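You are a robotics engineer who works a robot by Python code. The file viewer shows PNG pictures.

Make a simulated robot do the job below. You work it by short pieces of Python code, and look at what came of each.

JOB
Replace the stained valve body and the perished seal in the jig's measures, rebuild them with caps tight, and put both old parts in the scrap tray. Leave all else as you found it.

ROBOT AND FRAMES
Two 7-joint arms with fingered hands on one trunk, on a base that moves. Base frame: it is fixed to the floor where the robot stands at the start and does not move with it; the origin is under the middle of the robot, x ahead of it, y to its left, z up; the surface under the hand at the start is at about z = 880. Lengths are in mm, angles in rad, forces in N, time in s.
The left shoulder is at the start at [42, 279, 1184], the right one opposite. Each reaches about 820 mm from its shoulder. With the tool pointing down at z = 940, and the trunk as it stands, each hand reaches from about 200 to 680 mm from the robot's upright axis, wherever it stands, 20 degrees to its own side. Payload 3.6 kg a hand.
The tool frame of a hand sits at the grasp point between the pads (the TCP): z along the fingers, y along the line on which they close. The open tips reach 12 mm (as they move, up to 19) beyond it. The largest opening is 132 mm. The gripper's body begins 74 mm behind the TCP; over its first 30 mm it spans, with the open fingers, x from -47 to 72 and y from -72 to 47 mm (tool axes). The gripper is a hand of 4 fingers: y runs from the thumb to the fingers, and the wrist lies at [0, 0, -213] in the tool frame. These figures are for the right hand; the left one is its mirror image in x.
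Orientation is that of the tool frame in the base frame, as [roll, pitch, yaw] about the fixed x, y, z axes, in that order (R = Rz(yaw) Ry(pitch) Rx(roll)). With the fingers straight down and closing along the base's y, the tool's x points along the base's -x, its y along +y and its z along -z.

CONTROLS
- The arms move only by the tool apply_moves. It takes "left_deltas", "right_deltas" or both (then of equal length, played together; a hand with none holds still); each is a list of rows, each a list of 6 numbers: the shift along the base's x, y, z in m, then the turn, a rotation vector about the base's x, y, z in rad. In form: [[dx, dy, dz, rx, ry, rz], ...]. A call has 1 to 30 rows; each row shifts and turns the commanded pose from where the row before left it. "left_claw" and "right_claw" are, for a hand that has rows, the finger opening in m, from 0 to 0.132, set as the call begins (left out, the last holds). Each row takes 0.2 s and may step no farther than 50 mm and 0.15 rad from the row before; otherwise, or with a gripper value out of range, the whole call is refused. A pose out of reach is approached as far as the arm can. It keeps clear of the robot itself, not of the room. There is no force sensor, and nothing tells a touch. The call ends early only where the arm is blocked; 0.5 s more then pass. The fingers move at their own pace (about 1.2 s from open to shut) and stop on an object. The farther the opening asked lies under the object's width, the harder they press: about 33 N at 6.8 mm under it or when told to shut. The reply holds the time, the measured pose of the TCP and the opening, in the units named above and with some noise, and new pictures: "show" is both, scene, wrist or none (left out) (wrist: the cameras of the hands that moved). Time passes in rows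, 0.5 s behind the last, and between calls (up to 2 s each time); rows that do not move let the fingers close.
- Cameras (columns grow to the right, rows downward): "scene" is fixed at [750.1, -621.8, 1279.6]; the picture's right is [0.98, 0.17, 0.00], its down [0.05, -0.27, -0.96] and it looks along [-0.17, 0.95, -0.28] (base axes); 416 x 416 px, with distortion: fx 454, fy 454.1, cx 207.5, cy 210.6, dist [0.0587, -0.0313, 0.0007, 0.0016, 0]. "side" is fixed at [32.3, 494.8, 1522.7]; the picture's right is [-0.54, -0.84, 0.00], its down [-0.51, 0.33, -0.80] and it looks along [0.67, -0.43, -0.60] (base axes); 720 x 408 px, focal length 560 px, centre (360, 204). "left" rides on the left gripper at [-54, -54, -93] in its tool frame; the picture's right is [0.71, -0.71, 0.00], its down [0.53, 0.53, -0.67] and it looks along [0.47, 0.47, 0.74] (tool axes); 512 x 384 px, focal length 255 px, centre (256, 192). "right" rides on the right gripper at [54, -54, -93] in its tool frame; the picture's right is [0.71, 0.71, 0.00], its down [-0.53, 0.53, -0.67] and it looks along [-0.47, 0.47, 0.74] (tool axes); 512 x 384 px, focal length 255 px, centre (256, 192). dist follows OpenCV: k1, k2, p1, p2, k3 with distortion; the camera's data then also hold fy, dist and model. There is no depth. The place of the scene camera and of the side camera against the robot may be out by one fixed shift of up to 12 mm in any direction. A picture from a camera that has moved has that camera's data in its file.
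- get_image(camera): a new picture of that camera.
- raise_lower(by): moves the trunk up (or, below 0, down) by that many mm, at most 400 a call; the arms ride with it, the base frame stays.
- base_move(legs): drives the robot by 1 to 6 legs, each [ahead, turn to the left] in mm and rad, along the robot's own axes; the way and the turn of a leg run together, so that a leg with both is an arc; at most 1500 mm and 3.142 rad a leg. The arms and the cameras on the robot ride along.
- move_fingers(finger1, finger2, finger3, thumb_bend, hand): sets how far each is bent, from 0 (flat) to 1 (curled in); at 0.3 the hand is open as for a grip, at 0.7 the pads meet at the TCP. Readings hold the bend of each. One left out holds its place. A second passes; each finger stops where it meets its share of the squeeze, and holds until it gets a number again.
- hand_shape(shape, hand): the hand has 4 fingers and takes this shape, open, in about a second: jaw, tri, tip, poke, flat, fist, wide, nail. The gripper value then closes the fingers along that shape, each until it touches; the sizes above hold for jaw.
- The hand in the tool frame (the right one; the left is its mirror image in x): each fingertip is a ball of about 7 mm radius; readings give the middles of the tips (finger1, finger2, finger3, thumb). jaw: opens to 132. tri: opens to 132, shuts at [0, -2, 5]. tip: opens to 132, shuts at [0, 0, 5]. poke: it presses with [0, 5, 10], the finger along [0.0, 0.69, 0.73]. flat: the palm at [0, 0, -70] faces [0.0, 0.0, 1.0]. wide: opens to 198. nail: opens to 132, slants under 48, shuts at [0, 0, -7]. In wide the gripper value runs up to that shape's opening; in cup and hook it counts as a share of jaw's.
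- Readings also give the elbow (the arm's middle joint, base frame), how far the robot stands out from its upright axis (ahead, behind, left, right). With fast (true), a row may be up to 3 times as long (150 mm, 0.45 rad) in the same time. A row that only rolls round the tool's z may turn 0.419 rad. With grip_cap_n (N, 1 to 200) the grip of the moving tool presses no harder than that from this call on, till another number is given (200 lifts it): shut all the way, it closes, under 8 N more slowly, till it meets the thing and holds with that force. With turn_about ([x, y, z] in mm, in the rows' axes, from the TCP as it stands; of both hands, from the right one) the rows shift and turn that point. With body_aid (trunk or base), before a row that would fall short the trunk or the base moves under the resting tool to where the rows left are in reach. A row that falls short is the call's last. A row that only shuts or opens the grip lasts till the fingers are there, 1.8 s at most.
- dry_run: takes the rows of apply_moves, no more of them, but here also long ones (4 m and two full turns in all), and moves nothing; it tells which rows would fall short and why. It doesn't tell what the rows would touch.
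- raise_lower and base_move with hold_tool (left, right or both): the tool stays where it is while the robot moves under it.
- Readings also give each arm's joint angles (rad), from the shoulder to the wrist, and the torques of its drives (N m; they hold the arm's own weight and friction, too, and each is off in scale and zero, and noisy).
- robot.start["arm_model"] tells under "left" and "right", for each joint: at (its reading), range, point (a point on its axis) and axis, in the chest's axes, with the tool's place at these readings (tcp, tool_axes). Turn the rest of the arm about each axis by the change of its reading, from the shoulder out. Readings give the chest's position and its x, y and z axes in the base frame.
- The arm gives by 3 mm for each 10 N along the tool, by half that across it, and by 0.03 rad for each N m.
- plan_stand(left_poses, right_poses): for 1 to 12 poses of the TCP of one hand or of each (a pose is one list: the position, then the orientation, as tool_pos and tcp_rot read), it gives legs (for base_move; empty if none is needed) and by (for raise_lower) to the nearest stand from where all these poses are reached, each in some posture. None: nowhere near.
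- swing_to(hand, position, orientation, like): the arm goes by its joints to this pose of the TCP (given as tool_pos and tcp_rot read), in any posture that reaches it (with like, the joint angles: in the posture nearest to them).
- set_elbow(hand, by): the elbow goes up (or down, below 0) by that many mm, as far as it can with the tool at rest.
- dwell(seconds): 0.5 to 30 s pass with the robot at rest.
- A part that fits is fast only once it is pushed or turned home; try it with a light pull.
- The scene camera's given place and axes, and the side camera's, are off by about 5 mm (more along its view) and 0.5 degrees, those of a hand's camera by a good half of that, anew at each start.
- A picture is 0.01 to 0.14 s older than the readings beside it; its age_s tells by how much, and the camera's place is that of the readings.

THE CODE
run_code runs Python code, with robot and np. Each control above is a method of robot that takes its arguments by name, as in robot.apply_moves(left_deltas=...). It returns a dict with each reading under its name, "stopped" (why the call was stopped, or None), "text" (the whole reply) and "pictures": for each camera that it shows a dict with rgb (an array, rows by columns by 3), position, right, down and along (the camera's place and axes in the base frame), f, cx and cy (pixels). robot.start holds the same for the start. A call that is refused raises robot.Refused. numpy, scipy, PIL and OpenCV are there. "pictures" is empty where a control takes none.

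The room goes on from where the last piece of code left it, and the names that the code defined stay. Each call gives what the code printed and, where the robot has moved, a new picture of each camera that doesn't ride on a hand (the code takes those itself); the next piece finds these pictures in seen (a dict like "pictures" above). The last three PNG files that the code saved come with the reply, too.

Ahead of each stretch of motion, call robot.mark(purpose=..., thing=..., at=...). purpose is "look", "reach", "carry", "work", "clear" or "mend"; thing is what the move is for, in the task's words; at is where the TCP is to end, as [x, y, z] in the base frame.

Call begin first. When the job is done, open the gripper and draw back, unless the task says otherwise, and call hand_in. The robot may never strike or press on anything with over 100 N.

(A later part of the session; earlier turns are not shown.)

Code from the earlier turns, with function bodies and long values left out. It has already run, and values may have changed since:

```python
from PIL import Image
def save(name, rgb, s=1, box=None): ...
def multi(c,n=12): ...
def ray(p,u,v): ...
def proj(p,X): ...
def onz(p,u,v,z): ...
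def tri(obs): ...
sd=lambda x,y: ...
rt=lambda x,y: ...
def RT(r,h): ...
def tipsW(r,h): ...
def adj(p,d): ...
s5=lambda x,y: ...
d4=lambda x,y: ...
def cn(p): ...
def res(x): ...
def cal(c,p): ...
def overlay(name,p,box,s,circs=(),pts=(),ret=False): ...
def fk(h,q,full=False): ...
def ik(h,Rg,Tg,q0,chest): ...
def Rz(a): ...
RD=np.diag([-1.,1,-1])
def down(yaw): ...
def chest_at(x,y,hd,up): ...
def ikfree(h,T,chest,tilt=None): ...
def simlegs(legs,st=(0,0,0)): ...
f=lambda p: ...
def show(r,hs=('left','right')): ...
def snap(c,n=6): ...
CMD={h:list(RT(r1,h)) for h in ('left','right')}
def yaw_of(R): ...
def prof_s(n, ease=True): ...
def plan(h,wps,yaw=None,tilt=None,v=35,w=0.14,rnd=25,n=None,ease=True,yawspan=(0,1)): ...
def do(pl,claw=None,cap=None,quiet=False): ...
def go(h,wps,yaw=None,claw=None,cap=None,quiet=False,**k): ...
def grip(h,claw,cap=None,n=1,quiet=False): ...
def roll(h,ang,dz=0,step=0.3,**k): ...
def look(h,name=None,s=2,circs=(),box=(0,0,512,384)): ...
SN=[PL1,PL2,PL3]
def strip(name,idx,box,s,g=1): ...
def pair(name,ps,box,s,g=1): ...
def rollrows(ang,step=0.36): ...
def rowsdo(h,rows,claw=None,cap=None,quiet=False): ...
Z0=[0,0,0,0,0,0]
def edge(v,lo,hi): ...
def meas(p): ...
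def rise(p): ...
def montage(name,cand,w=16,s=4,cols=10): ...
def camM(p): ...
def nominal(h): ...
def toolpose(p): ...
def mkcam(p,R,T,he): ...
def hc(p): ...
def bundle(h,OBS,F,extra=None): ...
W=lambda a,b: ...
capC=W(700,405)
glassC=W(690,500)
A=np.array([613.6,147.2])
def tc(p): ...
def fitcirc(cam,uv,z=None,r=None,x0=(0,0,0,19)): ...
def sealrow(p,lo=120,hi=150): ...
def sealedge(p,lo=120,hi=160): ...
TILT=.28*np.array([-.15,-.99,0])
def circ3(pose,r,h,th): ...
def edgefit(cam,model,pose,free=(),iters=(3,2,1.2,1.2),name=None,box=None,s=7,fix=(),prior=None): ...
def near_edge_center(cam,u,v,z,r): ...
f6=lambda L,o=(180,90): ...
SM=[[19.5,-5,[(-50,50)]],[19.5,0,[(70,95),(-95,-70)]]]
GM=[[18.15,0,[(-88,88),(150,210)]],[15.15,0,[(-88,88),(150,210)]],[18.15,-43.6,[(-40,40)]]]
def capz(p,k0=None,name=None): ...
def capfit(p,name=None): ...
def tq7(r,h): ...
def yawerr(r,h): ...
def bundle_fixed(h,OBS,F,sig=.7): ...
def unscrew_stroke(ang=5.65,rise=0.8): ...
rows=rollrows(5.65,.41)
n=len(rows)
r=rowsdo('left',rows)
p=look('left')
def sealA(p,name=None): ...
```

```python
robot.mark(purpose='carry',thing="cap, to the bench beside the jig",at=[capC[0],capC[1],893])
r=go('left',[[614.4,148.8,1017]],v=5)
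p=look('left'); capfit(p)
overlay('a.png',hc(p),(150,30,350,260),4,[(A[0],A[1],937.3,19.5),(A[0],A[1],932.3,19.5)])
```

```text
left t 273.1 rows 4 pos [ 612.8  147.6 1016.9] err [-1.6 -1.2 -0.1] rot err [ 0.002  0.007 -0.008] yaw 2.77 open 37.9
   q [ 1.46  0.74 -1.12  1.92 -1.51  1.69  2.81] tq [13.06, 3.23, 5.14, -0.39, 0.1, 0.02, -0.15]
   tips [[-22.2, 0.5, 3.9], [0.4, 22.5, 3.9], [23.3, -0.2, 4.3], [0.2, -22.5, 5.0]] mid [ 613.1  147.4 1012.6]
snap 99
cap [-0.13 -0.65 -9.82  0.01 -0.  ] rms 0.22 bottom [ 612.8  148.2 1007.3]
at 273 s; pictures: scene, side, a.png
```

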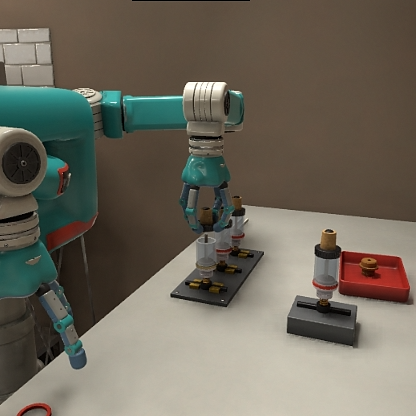

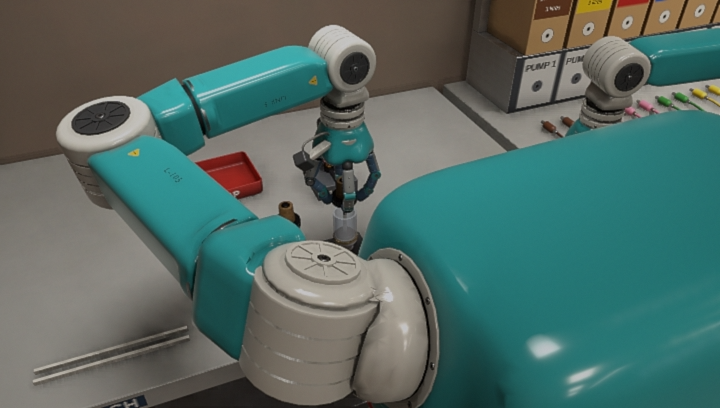

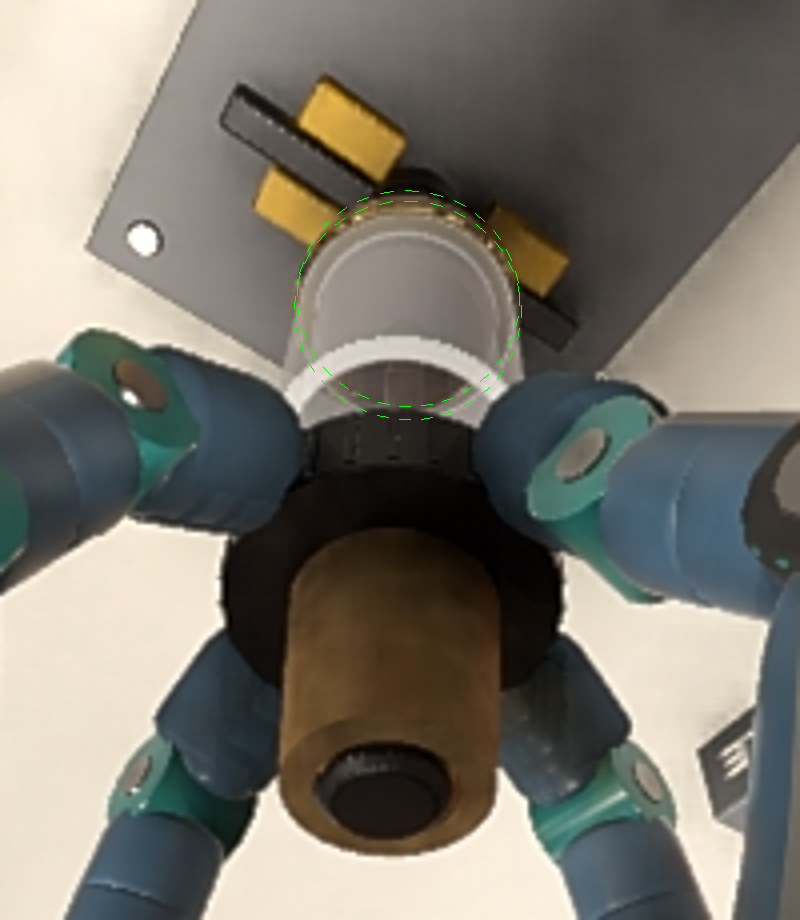

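```python
r=go('left',[[614.4,148.8,1048],[capC[0],capC[1],1048],[capC[0],capC[1],908]],yaw=0.58,rnd=40,yawspan=(0.05,0.8),v=40,w=0.148)
r=go('left',[[capC[0],capC[1],890.8]],v=6)
p=look('left'); capfit(p)
overlay('a.png',hc(p),(0,0,512,384),2,[])
```

```text
left t 278.0 rows 23 pos [763.  265.4 908.4] err [-0.9 -0.   0.4] rot err [ 0.001  0.001 -0.007] yaw 0.58 open 38.0
   q [ 1.22  0.85 -1.15  1.46 -1.71  1.53 -0.01] tq [13.91, 5.53, 5.29, 0.79, 0.0, -0.09, -0.21]
   tips [[-22.2, 0.5, 3.9], [0.4, 22.5, 3.9], [23.3, -0.2, 4.3], [-0.9, -22.0, 2.6]] mid [762.8 265.5 904.7]
left t 279.0 rows 4 pos [763.8 264.6 891.3] err [-0.1 -0.8  0.5] rot err [ 0.001 -0.002 -0.007] yaw 0.58 open 38.0
   q [ 1.2   0.83 -1.16  1.44 -1.73  1.5  -0.02] tq [12.48, 4.04, 4.36, 0.78, 0.06, -0.2, -0.13]
   tips [[-22.2, 0.5, 3.9], [0.4, 22.5, 3.9], [23.3, -0.2, 4.3], [-0.9, -22.0, 2.6]] mid [763.6 264.7 887.6]
snap 100
cap [-0.02 -0.45 -9.47  0.01  0.  ] rms 0.28 bottom [764.3 264.5 882.7]
at 279 s; pictures: scene, side, a.png
```

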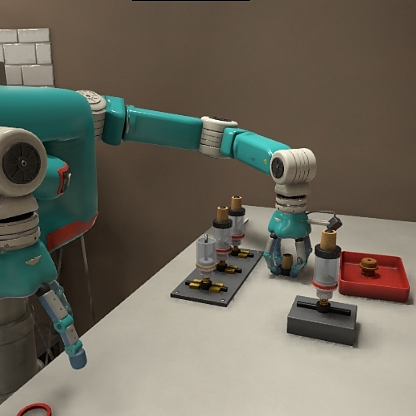

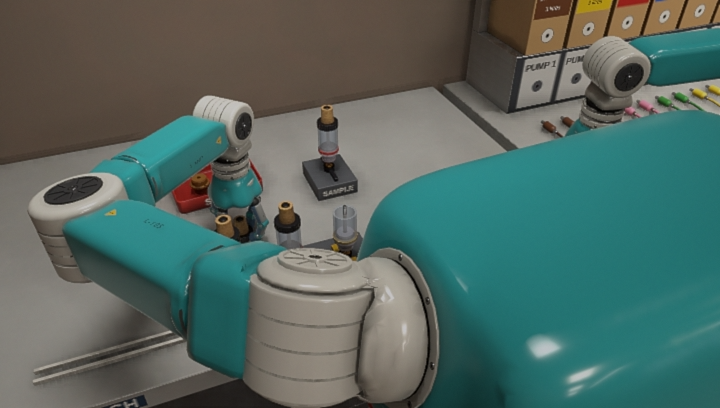

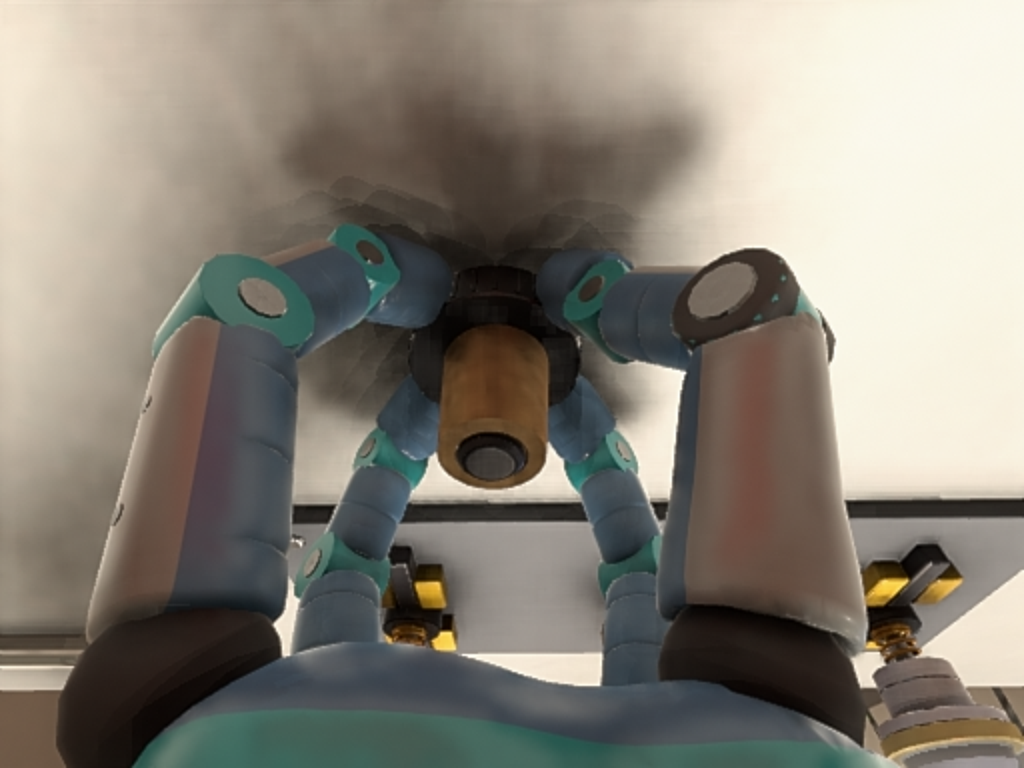

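```python
robot.mark(purpose='clear',thing="cap",at=[capC[0],capC[1],940])
grip('left',56,quiet=True)
p=look('left'); capfit(p)
robot.mark(purpose='reach',thing="glass of the measure with the perished seal",at=[614,148,973])
r=go('left',[[capC[0],capC[1],1050],[614.3,148.6,1050],[614.3,148.6,995]],yaw=0.58,rnd=40,v=40)
p=look('left')
k,_=edgefit(hc(p),GM,[A[0],A[1],981.5,0,0],iters=(3,2,1.5,1.2),name='a.png',box=(180,80,320,260),s=5)
```

```text
snap 101
cap [ -0.22  -0.98 -11.74   0.01  -0.  ] rms 0.23 bottom [764.7 262.8 881.2]
left t 283.5 rows 13 pos [611.1 147.8 993.9] err [-3.2 -0.8 -1.1] rot err [ 0.004 -0.001 -0.008] yaw 0.58 open 56.2
   q [ 1.4   0.72 -1.12  1.93 -1.58  1.68  0.63] tq [12.71, 3.22, 5.1, 0.07, 0.0, -0.08, -0.18]
   tips [[-35.5, -0.4, 6.1], [-0.4, 34.4, 5.0], [34.9, 0.3, 5.0], [-0.1, -35.7, 5.1]] mid [611.5 147.7 988.6]
snap 102
pose [613.899 147.148 982.765  -0.004  -0.013] rms 0.62 [(18.15, 0), (15.15, 0), (18.15, -43.6)]
at 284 s; pictures: scene, side, a.png
```

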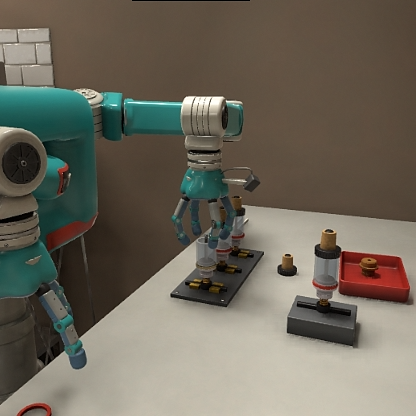

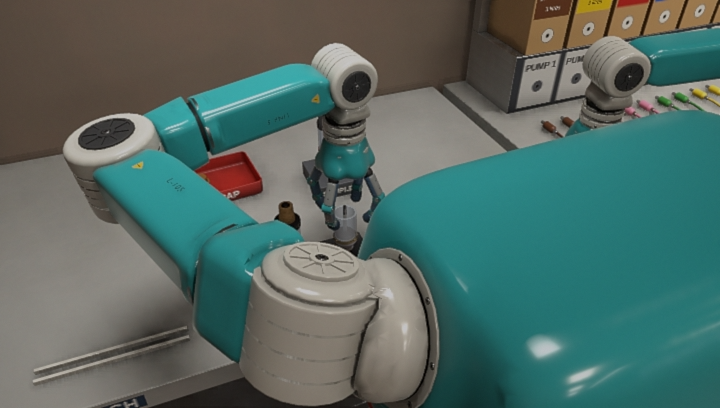

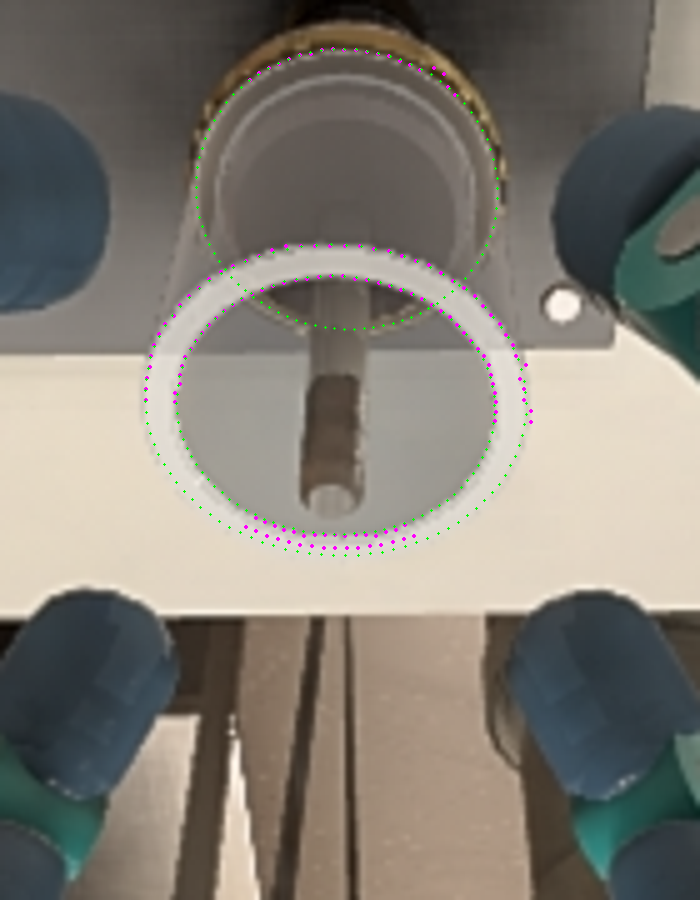

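```python
r=go('left',[[615.2,148.2,971.5]],v=8)
p=look('left')
k,_=edgefit(hc(p),GM,[613.9,147.1,982.5,0,0],iters=(3,2,1.5,1.2))
e=k[:2]-RT(r,'left')[1][:2]; print(e)
if np.linalg.norm(e)<2.2:
    r=grip('left',20,cap=7)
    p=look('left')
    k,_=edgefit(tc(p),GM,[0,0.7,9.5,0,0],iters=(3,2,1.5,1.2),name='a.png',box=(180,80,320,280),s=5)
```

```text
left t 284.8 rows 4 pos [611.9 146.7 969.5] err [-3.3 -1.5 -2. ] rot err [ 0.004 -0.001 -0.008] yaw 0.58 open 56.2
   q [ 1.36  0.71 -1.15  1.93 -1.63  1.65  0.62] tq [12.21, 3.03, 4.92, 0.51, -0.02, -0.08, -0.12]
   tips [[-35.5, -0.4, 6.1], [-0.4, 34.4, 5.0], [34.9, 0.3, 5.0], [-0.1, -35.7, 5.1]] mid [612.3 146.6 964.2]
snap 103
pose [613.84  145.814 983.102   0.003  -0.002] rms 0.53 [(18.15, 0), (15.15, 0), (18.15, -43.6)]
[ 1.93962429 -0.88621059]
left t 286.0 rows 1 pos [611.6 146.6 969.4] err [-3.6 -1.6 -2.1] rot err [ 0.004 -0.001 -0.008] yaw 0.58 open 32.1
   q [ 1.36  0.71 -1.15  1.93 -1.63  1.65  0.62] tq [12.97, 3.15, 5.2, 0.07, 0.04, -0.01, -0.15]
   tips [[-22.3, -0.1, 4.9], [0.4, 24.4, 5.2], [22.7, -0.3, 5.2], [0.2, -22.6, 5.2]] mid [611.2 146.8 964.3]
snap 104
pose [ 0.22   0.575 10.444  0.015  0.016] rms 0.94 [(18.15, 0), (15.15, 0), (18.15, -43.6)]
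at 286 s; pictures: scene, side, a.png
```

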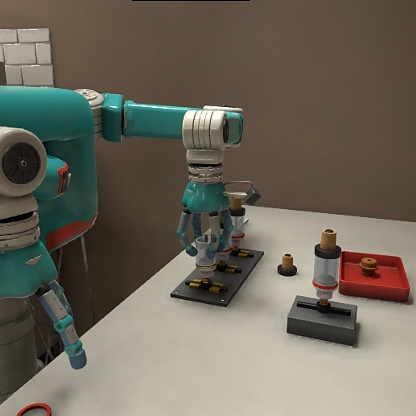

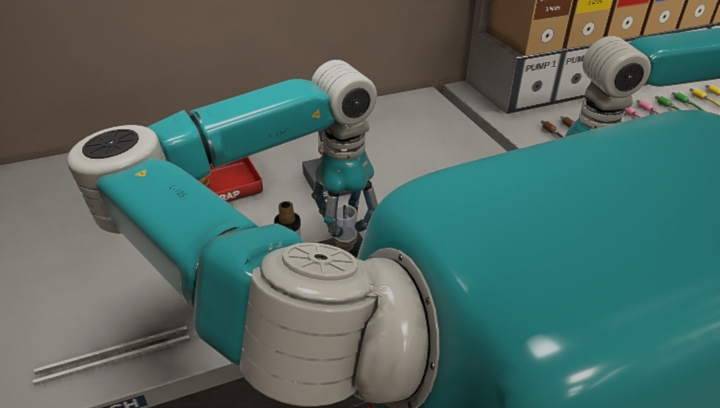

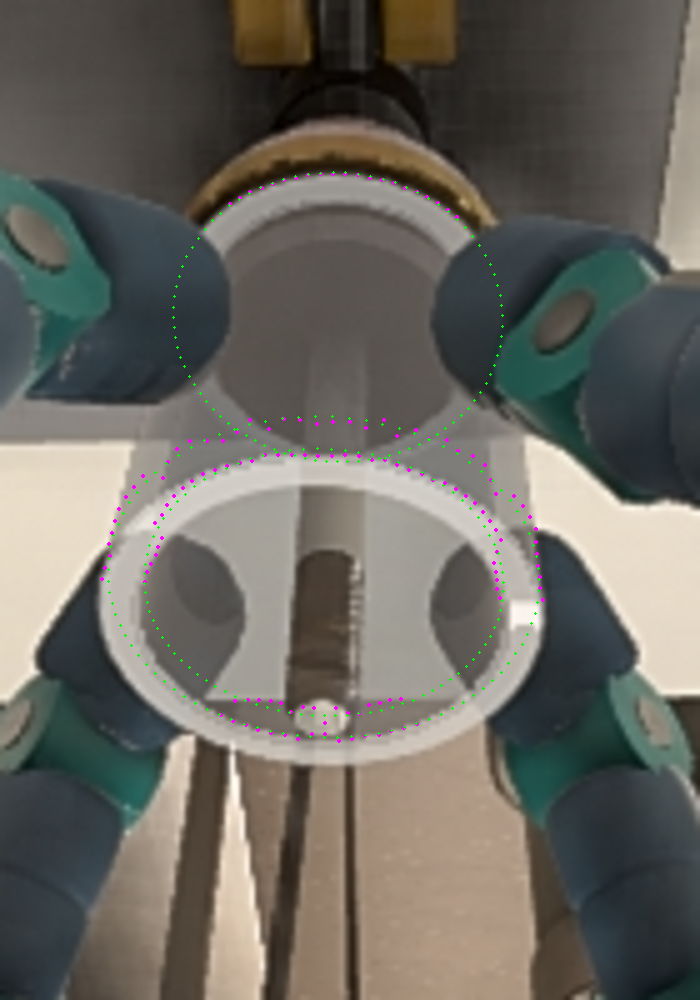

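```python
import io,contextlib
def glassfit(p,name=None):
    best=None
    for z0 in (7,9,11,13,15,17):
        with contextlib.redirect_stdout(io.StringIO()) as f: k,_=edgefit(tc(p),GM,[0,0.3,z0,0,0],iters=(2.5,1.5,1.2))
        rms=float(f.getvalue().split('rms')[1].split()[0])
        if best is None or rms<best[0]: best=(rms,k)
    if name:
        with contextlib.redirect_stdout(io.StringIO()) as f: edgefit(tc(p),GM,best[1],iters=(1.2,),name=name,box=(180,80,320,280),s=5)
    R,T=toolpose(p); X=T+R@RD.T@best[1][:3]; print('glass',best[1].round(2),'rms',best[0],'top',X.round(1)); return best[1]
glassfit(p)
robot.mark(purpose='carry',thing="glass, to the bench beside the jig",at=[glassC[0],glassC[1],913])
r=go('left',[[615.2,148.2,986]],v=6)
p=look('left'); kg=glassfit(p,'a.png')
```

```text
glass [ 0.36  0.52 14.45 -0.02 -0.01] rms 0.4 top [612.2 146.8 983.9]
left t 287.1 rows 4 pos [614.2 146.9 985.5] err [-1.  -1.3 -0.5] rot err [ 0.003 -0.002 -0.008] yaw 0.58 open 31.9
   q [ 1.39  0.72 -1.13  1.92 -1.6   1.67  0.62] tq [13.09, 4.01, 5.39, 0.49, 0.13, 0.04, -0.15]
   tips [[-22.3, -0.1, 4.9], [0.4, 24.4, 5.2], [22.7, -0.3, 5.2], [0.2, -22.6, 5.2]] mid [613.8 147.1 980.4]
snap 105
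glass [ 0.31  0.44 14.31 -0.02 -0.01] rms 0.44 top [614.1 147.5 999.3]
at 287 s; pictures: scene, side, a.png
```

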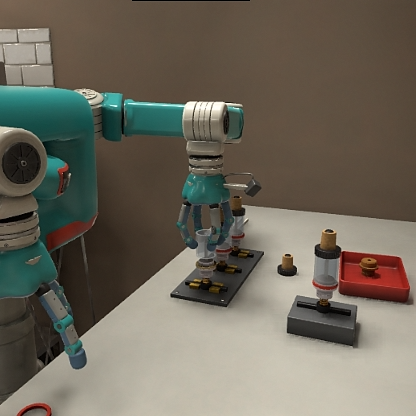

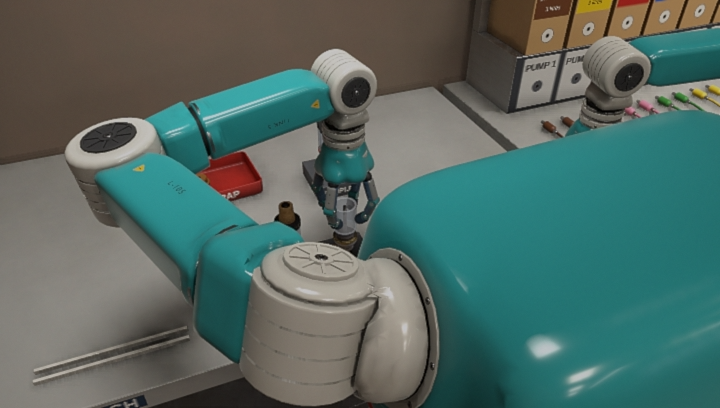

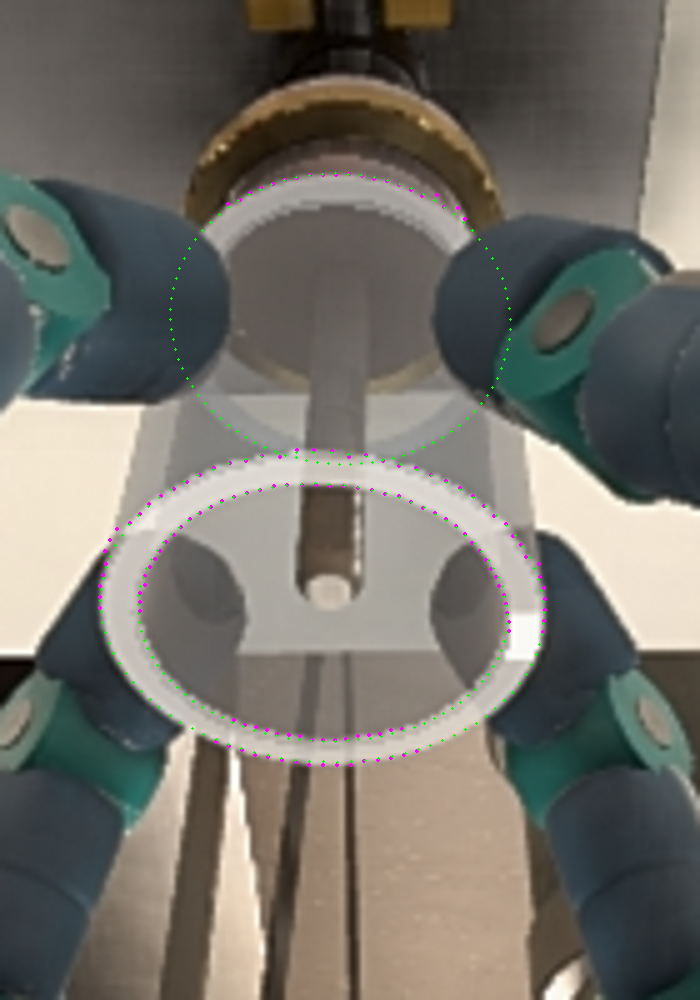

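```python
r=go('left',[[615.2,148.2,1070],[glassC[0],glassC[1],1070],[glassC[0],glassC[1],926]],yaw=0.58,rnd=35,v=40)
p=look('left'); kg=glassfit(p)
zt=880.5+44-kg[2]; print(zt)
r=go('left',[[glassC[0],glassC[1],zt-0.8]],v=6)
p=look('left'); kg=glassfit(p)
overlay('a.png',hc(p),(0,0,512,384),2,[])
```

```text
left t 290.5 rows 15 pos [770.9 357.4 926.6] err [-1.2 -3.2  0.6] rot err [ 0.004 -0.001 -0.008] yaw 0.58 open 32.1
   q [ 1.19  1.07 -1.14  1.49 -1.63  1.5  -0.19] tq [13.19, 5.8, 5.26, 0.15, 0.02, -0.08, -0.16]
   tips [[-22.3, -0.1, 4.9], [0.4, 24.4, 5.2], [22.7, -0.3, 5.2], [0.2, -22.6, 5.2]] mid [770.5 357.6 921.5]
snap 106
glass [ 0.27  0.34 14.1  -0.02 -0.01] rms 0.42 top [771.2 357.9 940.4]
910.4028983698848
left t 291.6 rows 4 pos [770.4 359.2 910.4] err [-1.7 -1.4  0.8] rot err [ 0.003 -0.002 -0.008] yaw 0.58 open 31.9
   q [ 1.17  1.06 -1.15  1.48 -1.65  1.47 -0.19] tq [11.78, 5.58, 4.52, -0.2, 0.01, -0.06, -0.21]
   tips [[-22.3, -0.1, 4.9], [-0.7, 23.5, 5.8], [22.7, -0.3, 5.2], [0.2, -22.6, 5.2]] mid [770.4 359.3 905.1]
snap 107
glass [ 0.52 -0.33 14.82 -0.   -0.  ] rms 0.36 top [770.7 359.1 924.8]
at 292 s; pictures: scene, side, a.png
```

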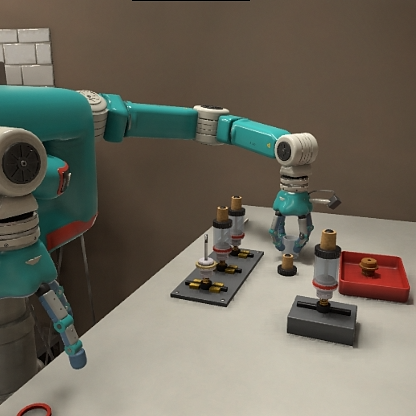

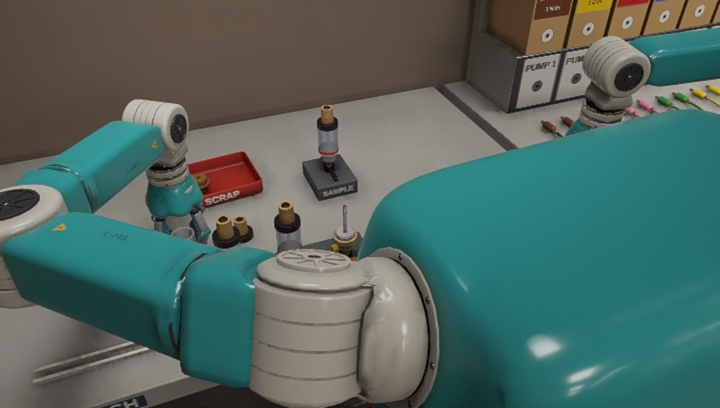

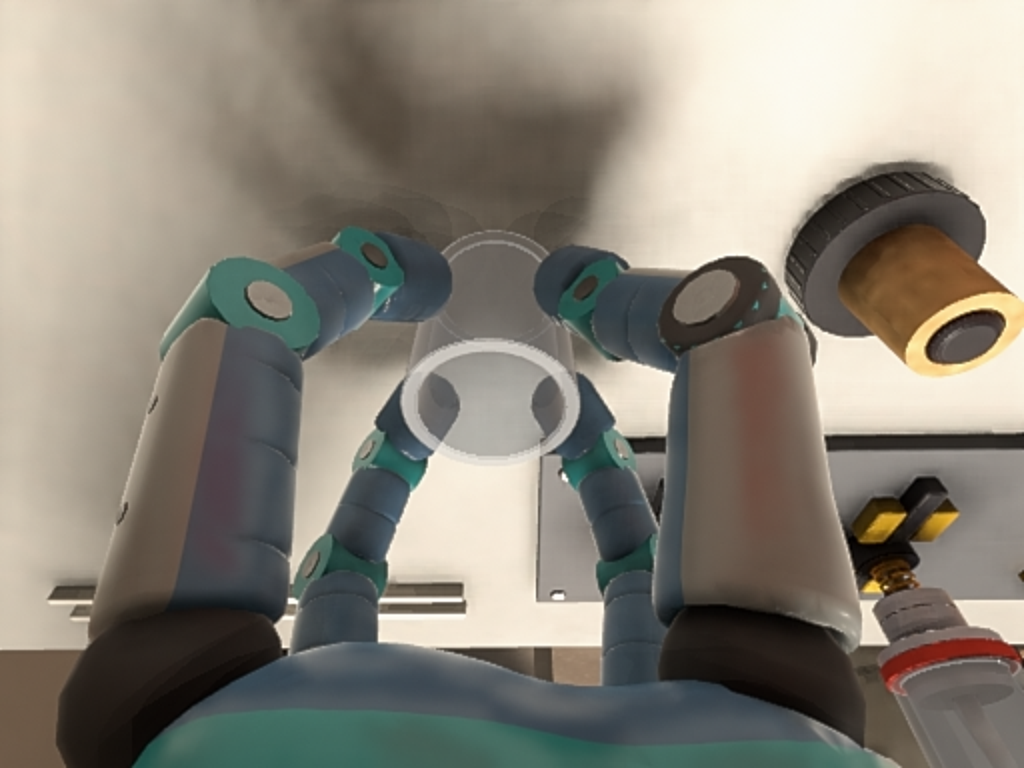

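```python
robot.mark(purpose='clear',thing="glass",at=[glassC[0],glassC[1],960])
grip('left',52,quiet=True)
p=look('left'); kg=glassfit(p)
robot.mark(purpose='reach',thing="perished seal",at=[614,147,941])
r=go('left',[[glassC[0],glassC[1],1052],[615.2,148.4,1052],[615.2,148.4,960]],yaw=0.58,rnd=35,v=40)
p=look('left')
overlay('a.png',hc(p),(180,80,320,260),6,[(A[0],A[1],937.3,19.5),(A[0],A[1],932.3,19.5),(A[0],A[1],929,18.5,(0,255,255))])
print(SM)
for i,s in enumerate(SN):
    if s['h']=='left':
        R,T=toolpose(s)
        if abs(T[0]-648)<8 and abs(T[1]-324)<8 and T[2]<975: print(i,T.round(1),s['r']['left_opening'])
```

```text
snap 108
glass [ 0.45 -0.54 15.54 -0.   -0.  ] rms 0.34 top [770.1 360.  924.8]
left t 296.3 rows 15 pos [614.8 148.1 959. ] err [-0.4 -0.3 -1. ] rot err [ 0.004 -0.001 -0.008] yaw 0.58 open 51.5
   q [ 1.39  0.72 -1.22  1.92 -1.63  1.59  0.62] tq [12.6, 3.46, 5.23, 0.51, 0.0, -0.08, -0.14]
   tips [[-32.5, 0.9, 6.2], [-0.2, 31.8, 5.0], [32.6, -0.2, 4.7], [-0.4, -32.1, 5.1]] mid [614.9 148.3 953.8]
snap 109
[[19.5, -5, [(-50, 50)]], [19.5, 0, [(70, 95), (-95, -70)]]]
24 [646.8 323.9 972.6] 55.5
25 [646.7 323.6 972.5] 31.8
29 [649.4 326.  952.3] 52.7
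30 [646.9 322.9 937.9] 52.7
31 [646.9 322.7 937.8] 34.6
32 [647.3 322.5 944.4] 34.4
33 [646.4 321.7 944.4] 47.4
34 [645.3 323.4 944.4] 38.2
35 [647.  323.3 950.6] 35.2
36 [646.8 323.9 939.6] 47.9
37 [646.2 323.  942.3] 47.9
38 [648.  324.6 941.1] 47.9
39 [647.9 324.4 941.2] 38.1
40 [647.  323.  945.8] 38.2
44 [647.  322.2 933. ] 49.4
45 [647.  322.3 933.2] 25.7
46 [647.3 324.1 966.3] 26.3
55 [650.  323.8 931.1] 24.7
56 [649.8 323.4 931.2] 50.8
60 [649.8 322.1 973.3] 30.3
61 [650.8 322.9 971. ] 51.0
at 296 s; pictures: scene, side, a.png
```

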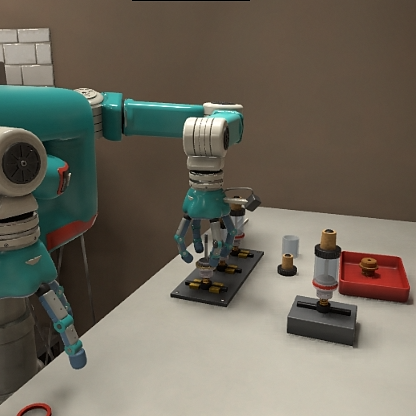

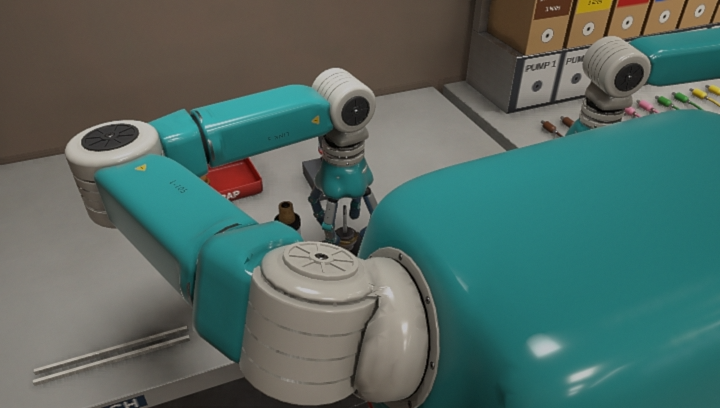

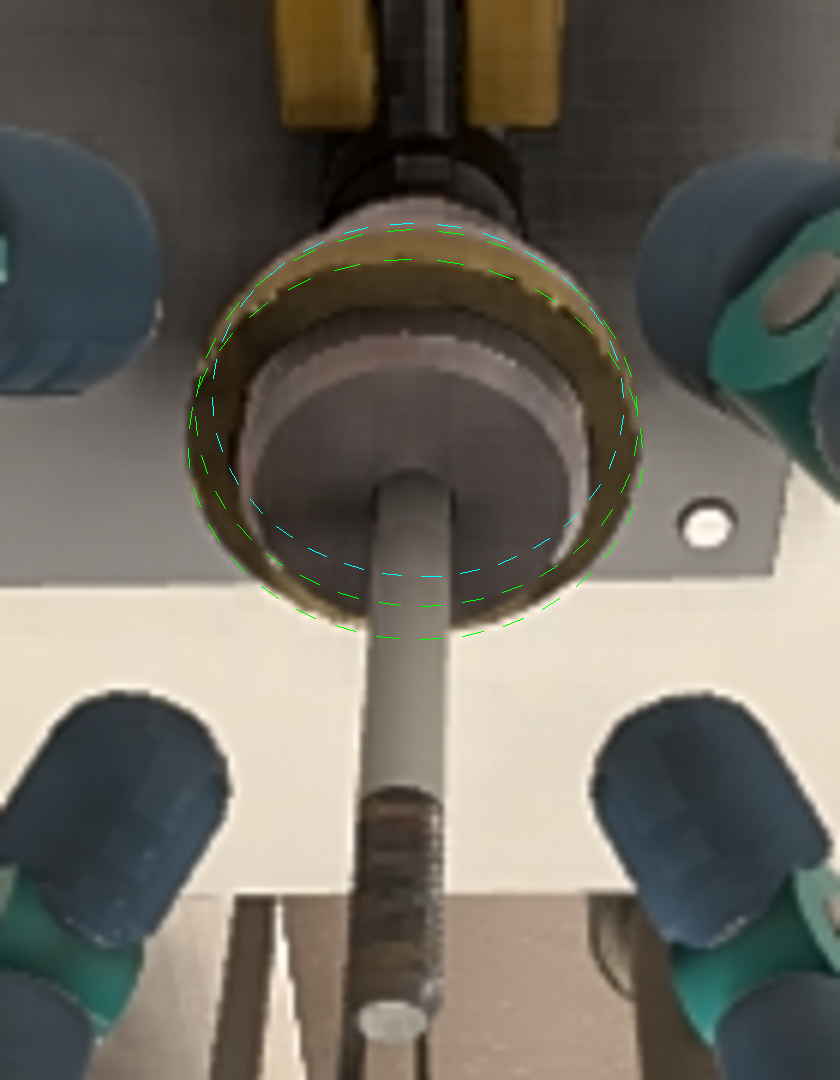

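```python
r=go('left',[[614.4,147.7,942.5]],v=6)
p=look('left')
pair('a.png',[SN[38],p],(200,100,300,230),6,1.0) if False else None
ims=[overlay('',tc(q),(190,100,310,240),5,[(0,0,937.3-941.2,19.5),(0,0,932.3-941.2,19.5)],ret=True) for q in (SN[38],p)]
im=Image.new('RGB',(1200,700)); im.paste(ims[0],(0,0)); im.paste(ims[1],(600,0)); im.save('a.png')
```

```text
left t 297.4 rows 4 pos [612.3 146.7 942.2] err [-2.1 -1.  -0.3] rot err [ 0.003 -0.002 -0.008] yaw 0.58 open 51.5
   q [ 1.36  0.72 -1.24  1.92 -1.66  1.57  0.62] tq [12.09, 3.97, 5.35, 0.64, 0.0, -0.07, -0.19]
   tips [[-32.5, 0.9, 6.2], [-0.2, 31.8, 5.0], [32.6, -0.2, 4.7], [-0.4, -32.1, 5.1]] mid [612.4 146.9 937. ]
snap 110
at 297 s; pictures: scene, side, a.png
```

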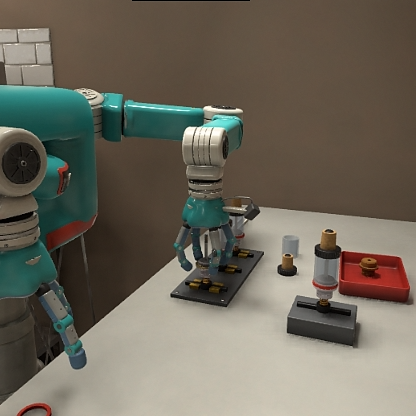

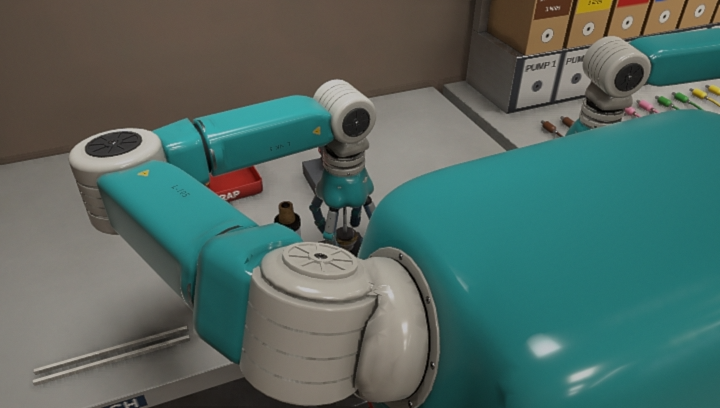

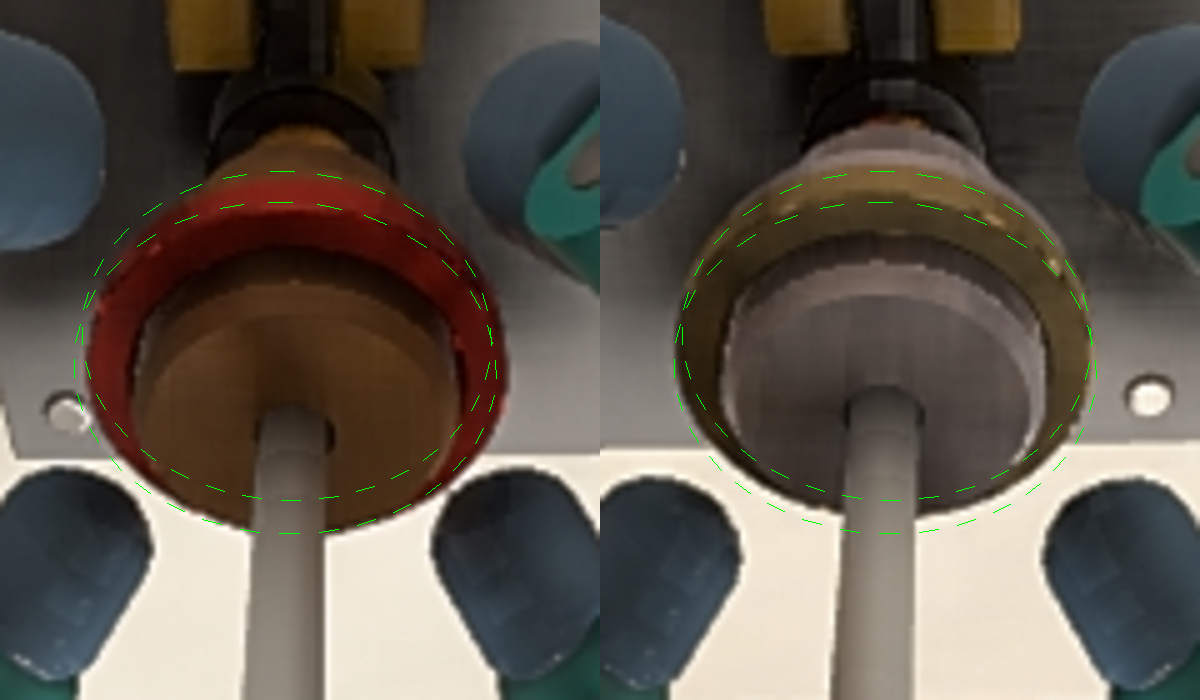

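```python
r=go('left',[[615.0,147.9,941.3]],v=6)
z=RT(r,'left')[1][2]
if 940.0<z<941.9:
    r=grip('left',25,cap=5)
    p=look('left')
    ims=[overlay('',tc(q),(190,100,310,240),5,[],ret=True) for q in (SN[39],p)]
    im=Image.new('RGB',(1200,700)); im.paste(ims[0],(0,0)); im.paste(ims[1],(600,0)); im.save('a.png')
    if r['left_opening']>36.5:
        robot.mark(purpose='carry',thing="perished seal, to the scrap tray",at=[922,222,901])
        r=go('left',[[615.0,147.9,950]],v=4)
        p=look('left')
        ims=[overlay('',tc(q),(190,100,310,240),5,[],ret=True) for q in (SN[40],p)]
        im=Image.new('RGB',(1200,700)); im.paste(ims[0],(0,0)); im.paste(ims[1],(600,0)); im.save('b.png')
```

```text
left t 297.9 rows 1 pos [612.8 147.2 941.3] err [-2.2 -0.7  0. ] rot err [ 0.004 -0.001 -0.008] yaw 0.58 open 51.5
   q [ 1.36  0.71 -1.24  1.92 -1.66  1.57  0.62] tq [12.37, 3.15, 5.17, 0.29, 0.03, -0.03, -0.27]
   tips [[-32.5, 0.9, 6.2], [-0.2, 31.8, 5.0], [32.6, -0.2, 4.7], [-0.4, -32.1, 5.1]] mid [612.9 147.4 936.1]
left t 298.9 rows 1 pos [612.7 147.1 941.4] err [-2.3 -0.8  0.1] rot err [ 0.004 -0.001 -0.008] yaw 0.58 open 34.8
   q [ 1.36  0.71 -1.24  1.92 -1.66  1.57  0.62] tq [12.27, 3.54, 5.1, 0.32, 0.05, -0.05, -0.21]
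   tips [[-24.1, 0.5, 5.0], [0.3, 24.3, 4.3], [24.5, -0.2, 5.5], [-0.5, -22.7, 4.6]] mid [612.4 147.5 936.6]
snap 111
at 299 s; pictures: scene, side, a.png
```

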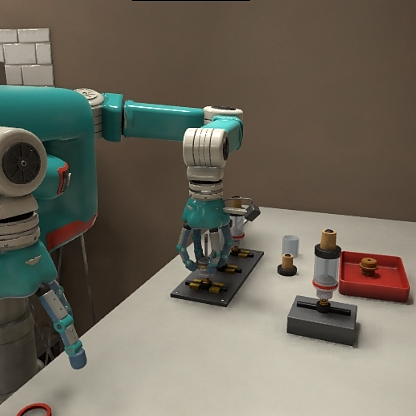

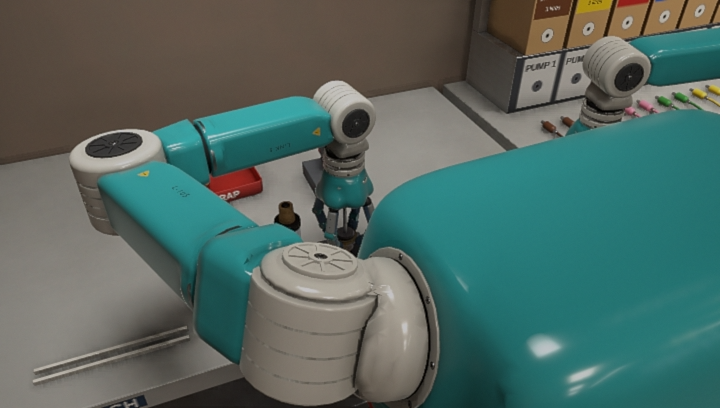

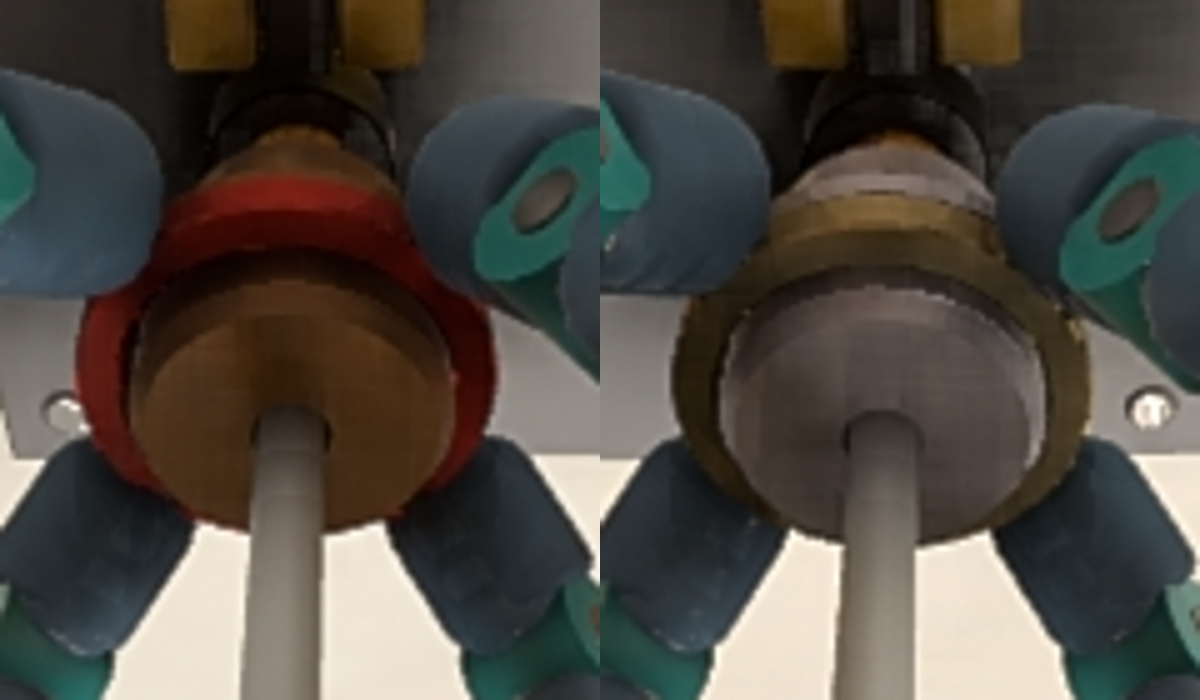

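```python
print(SN[39]['r']['left_fingertips'])
robot.mark(purpose='carry',thing="perished seal, to the scrap tray",at=[922,222,901])
r=go('left',[[615.0,147.9,951]],v=4)
p=look('left')
ims=[overlay('',tc(q),(190,80,310,240),5,[],ret=True) for q in (SN[109],p)]
im=Image.new('RGB',(1200,800)); im.paste(ims[0],(0,0)); im.paste(ims[1],(600,0)); im.save('b.png')
s=snap('scene'); overlay('a.png',s,(170,215,250,305),9)
```

```text
[[-24.4, -0.2, 4.1], [0.4, 23.8, 3.8], [24.2, 0.7, 5.3], [0.4, -24.0, 5.6]]
left t 300.1 rows 4 pos [613.9 147.2 950.6] err [-1.1 -0.7 -0.4] rot err [ 0.004 -0.001 -0.008] yaw 0.58 open 35.3
   q [ 1.37  0.72 -1.23  1.93 -1.64  1.58  0.62] tq [13.01, 3.29, 5.25, 0.08, 0.1, 0.02, -0.15]
   tips [[-24.1, 0.5, 5.0], [0.3, 24.3, 4.3], [24.5, -0.2, 5.5], [-0.5, -22.7, 4.6]] mid [613.6 147.6 945.8]
snap 112
at 300 s; pictures: scene, side, b.png, a.png
```

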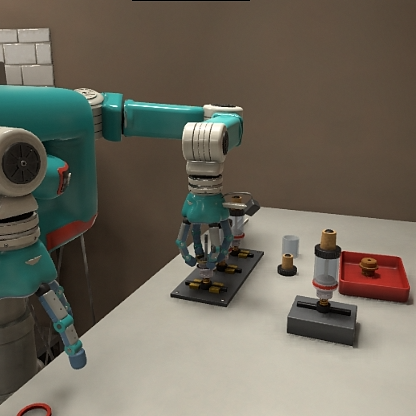

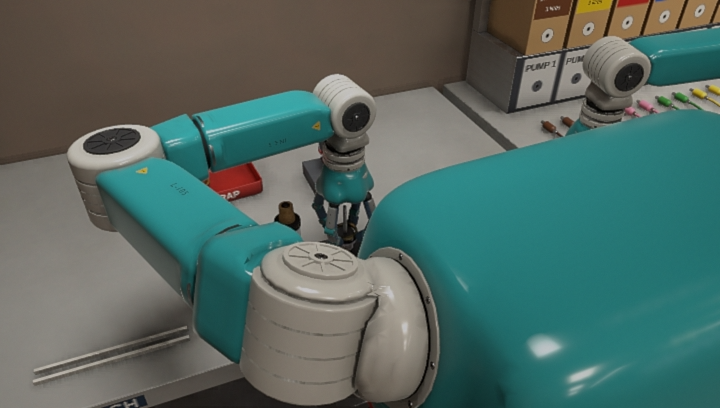

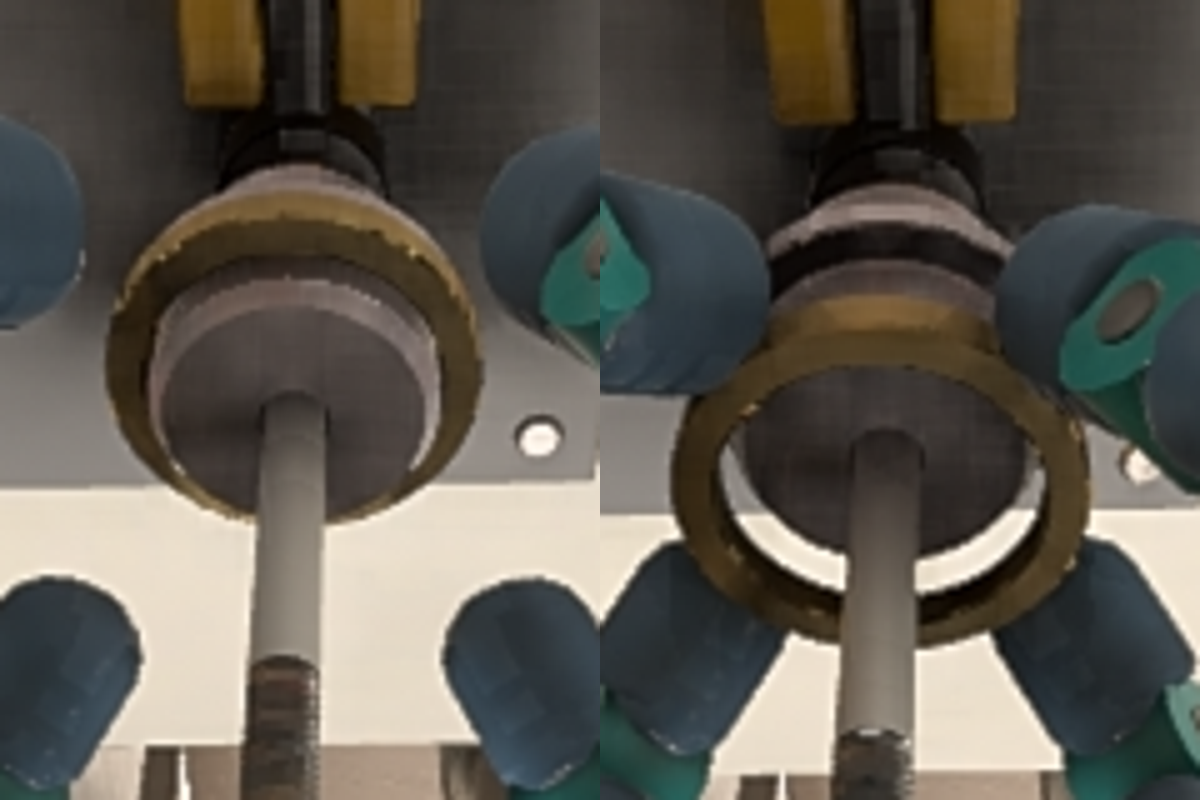

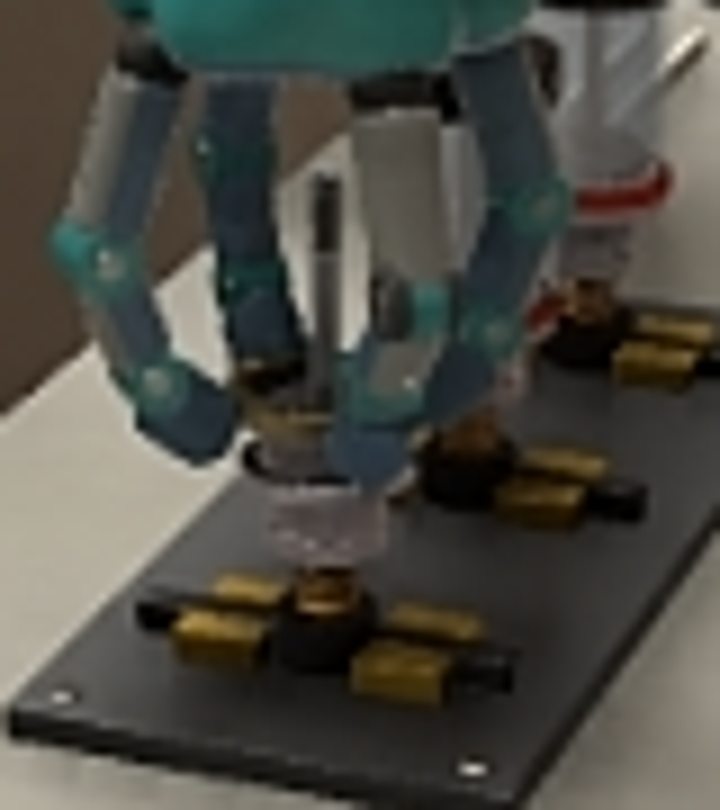

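```python
print(TILT)
for f in (0.4,0.6,0.8,1.0):
  for tgt in ((922,222),(908,226)):
    pl=plan('left',[[615,147.9,1050],[tgt[0],tgt[1],1010],[tgt[0],tgt[1],902]],yaw=0.58,tilt=np.array(TILT)*f,rnd=35,v=40,yawspan=(0.25,0.75))
    d=robot.dry_run(left_deltas=pl[0]); print(f,tgt,len(pl[0]),d['text'][:260].replace('\n',' '))
```

```text
[-0.042  -0.2772  0.    ]
0.4 (922, 222) 16 left hand would fall short: row 12, 13 (row 12: the arm is stretched; short by 18.0 mm and 0.0 rad; no clear posture reaches the last pose from here; it does with the base 100.0 mm ahead and 0.0 to the left; it does with the tool turned by [-0.105, -0.506, 0.0
0.4 (908, 226) 16 left hand would fall short: row 13 (row 13: the arm is stretched; short by 12.0 mm and 0.0 rad; the last pose is in reach with the trunk moved by -50.0 mm; with body_aid the robot looks for a place from which the rows are in reach) left fingertips at the last 
0.6 (922, 222) 16 left hand would fall short: row 13 (row 13: the arm is stretched; short by 36.0 mm and 0.0 rad; the last pose is in reach with the trunk moved by -100.0 mm; with body_aid the robot looks for a place from which the rows are in reach) left fingertips at the last
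0.6 (908, 226) 16 every row is in reach left fingertips at the last pose, as now bent (base frame): [[927.0, 239.0, 900.0], [894.0, 247.0, 894.0], [887.0, 213.0, 894.0], [919.0, 207.0, 899.0]]
0.8 (922, 222) 16 every row is in reach left fingertips at the last pose, as now bent (base frame): [[942.0, 234.0, 901.0], [909.0, 242.0, 893.0], [902.0, 208.0, 893.0], [934.0, 202.0, 900.0]]
0.8 (908, 226) 16 every row is in reach left fingertips at the last pose, as now bent (base frame): [[927.0, 239.0, 901.0], [894.0, 247.0, 893.0], [888.0, 213.0, 893.0], [920.0, 207.0, 900.0]]
1.0 (922, 222) 16 every row is in reach left fingertips at the last pose, as now bent (base frame): [[942.0, 234.0, 902.0], [909.0, 242.0, 892.0], [903.0, 208.0, 892.0], [934.0, 202.0, 901.0]]
1.0 (908, 226) 16 every row is in reach left fingertips at the last pose, as now bent (base frame): [[927.0, 239.0, 902.0], [895.0, 247.0, 892.0], [888.0, 213.0, 892.0], [920.0, 207.0, 901.0]]
at 300 s; pictures: scene, side
```

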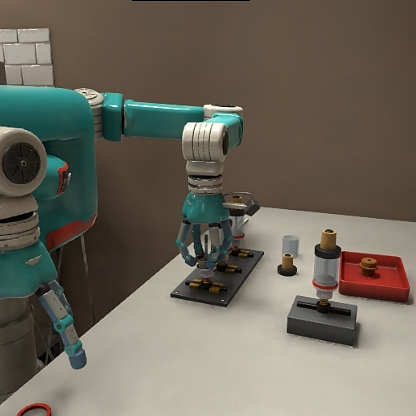

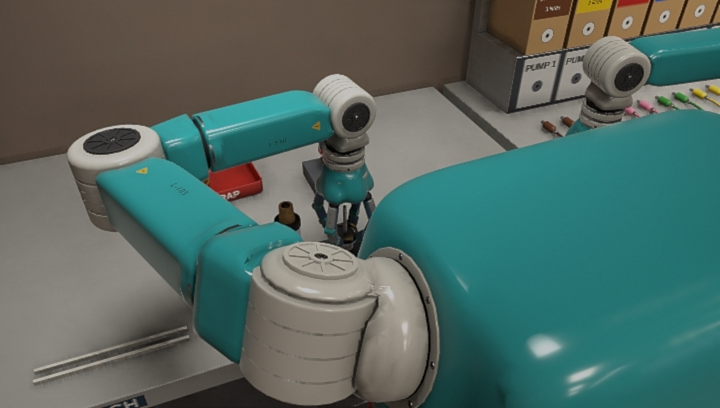

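```python
TL=np.array(TILT)*0.9
r=go('left',[[615,147.9,1050],[922,222,1010],[922,222,920]],yaw=0.58,tilt=TL,rnd=35,v=36,yawspan=(0.25,0.75))
p=look('left'); overlay('a.png',hc(p),(0,0,512,384),2,[(922,222,883,19.5),(930,280,883,12)])
```

```text
left t 304.0 rows 17 pos [919.6 222.1 919.9] err [-2.4  0.1 -0.1] rot err [ 0.003 -0.001 -0.008] yaw 0.58 open 35.7
   q [ 1.43  0.43 -1.22  0.53 -1.76  1.25 -0.46] tq [16.28, 5.24, 2.32, 0.68, -0.05, -0.17, -0.12]
   tips [[-23.1, 0.1, 3.6], [0.3, 24.3, 4.3], [24.5, -0.2, 5.5], [-0.5, -22.7, 4.6]] mid [920.3 222.1 915.4]
snap 113
at 304 s; pictures: scene, side, a.png
```

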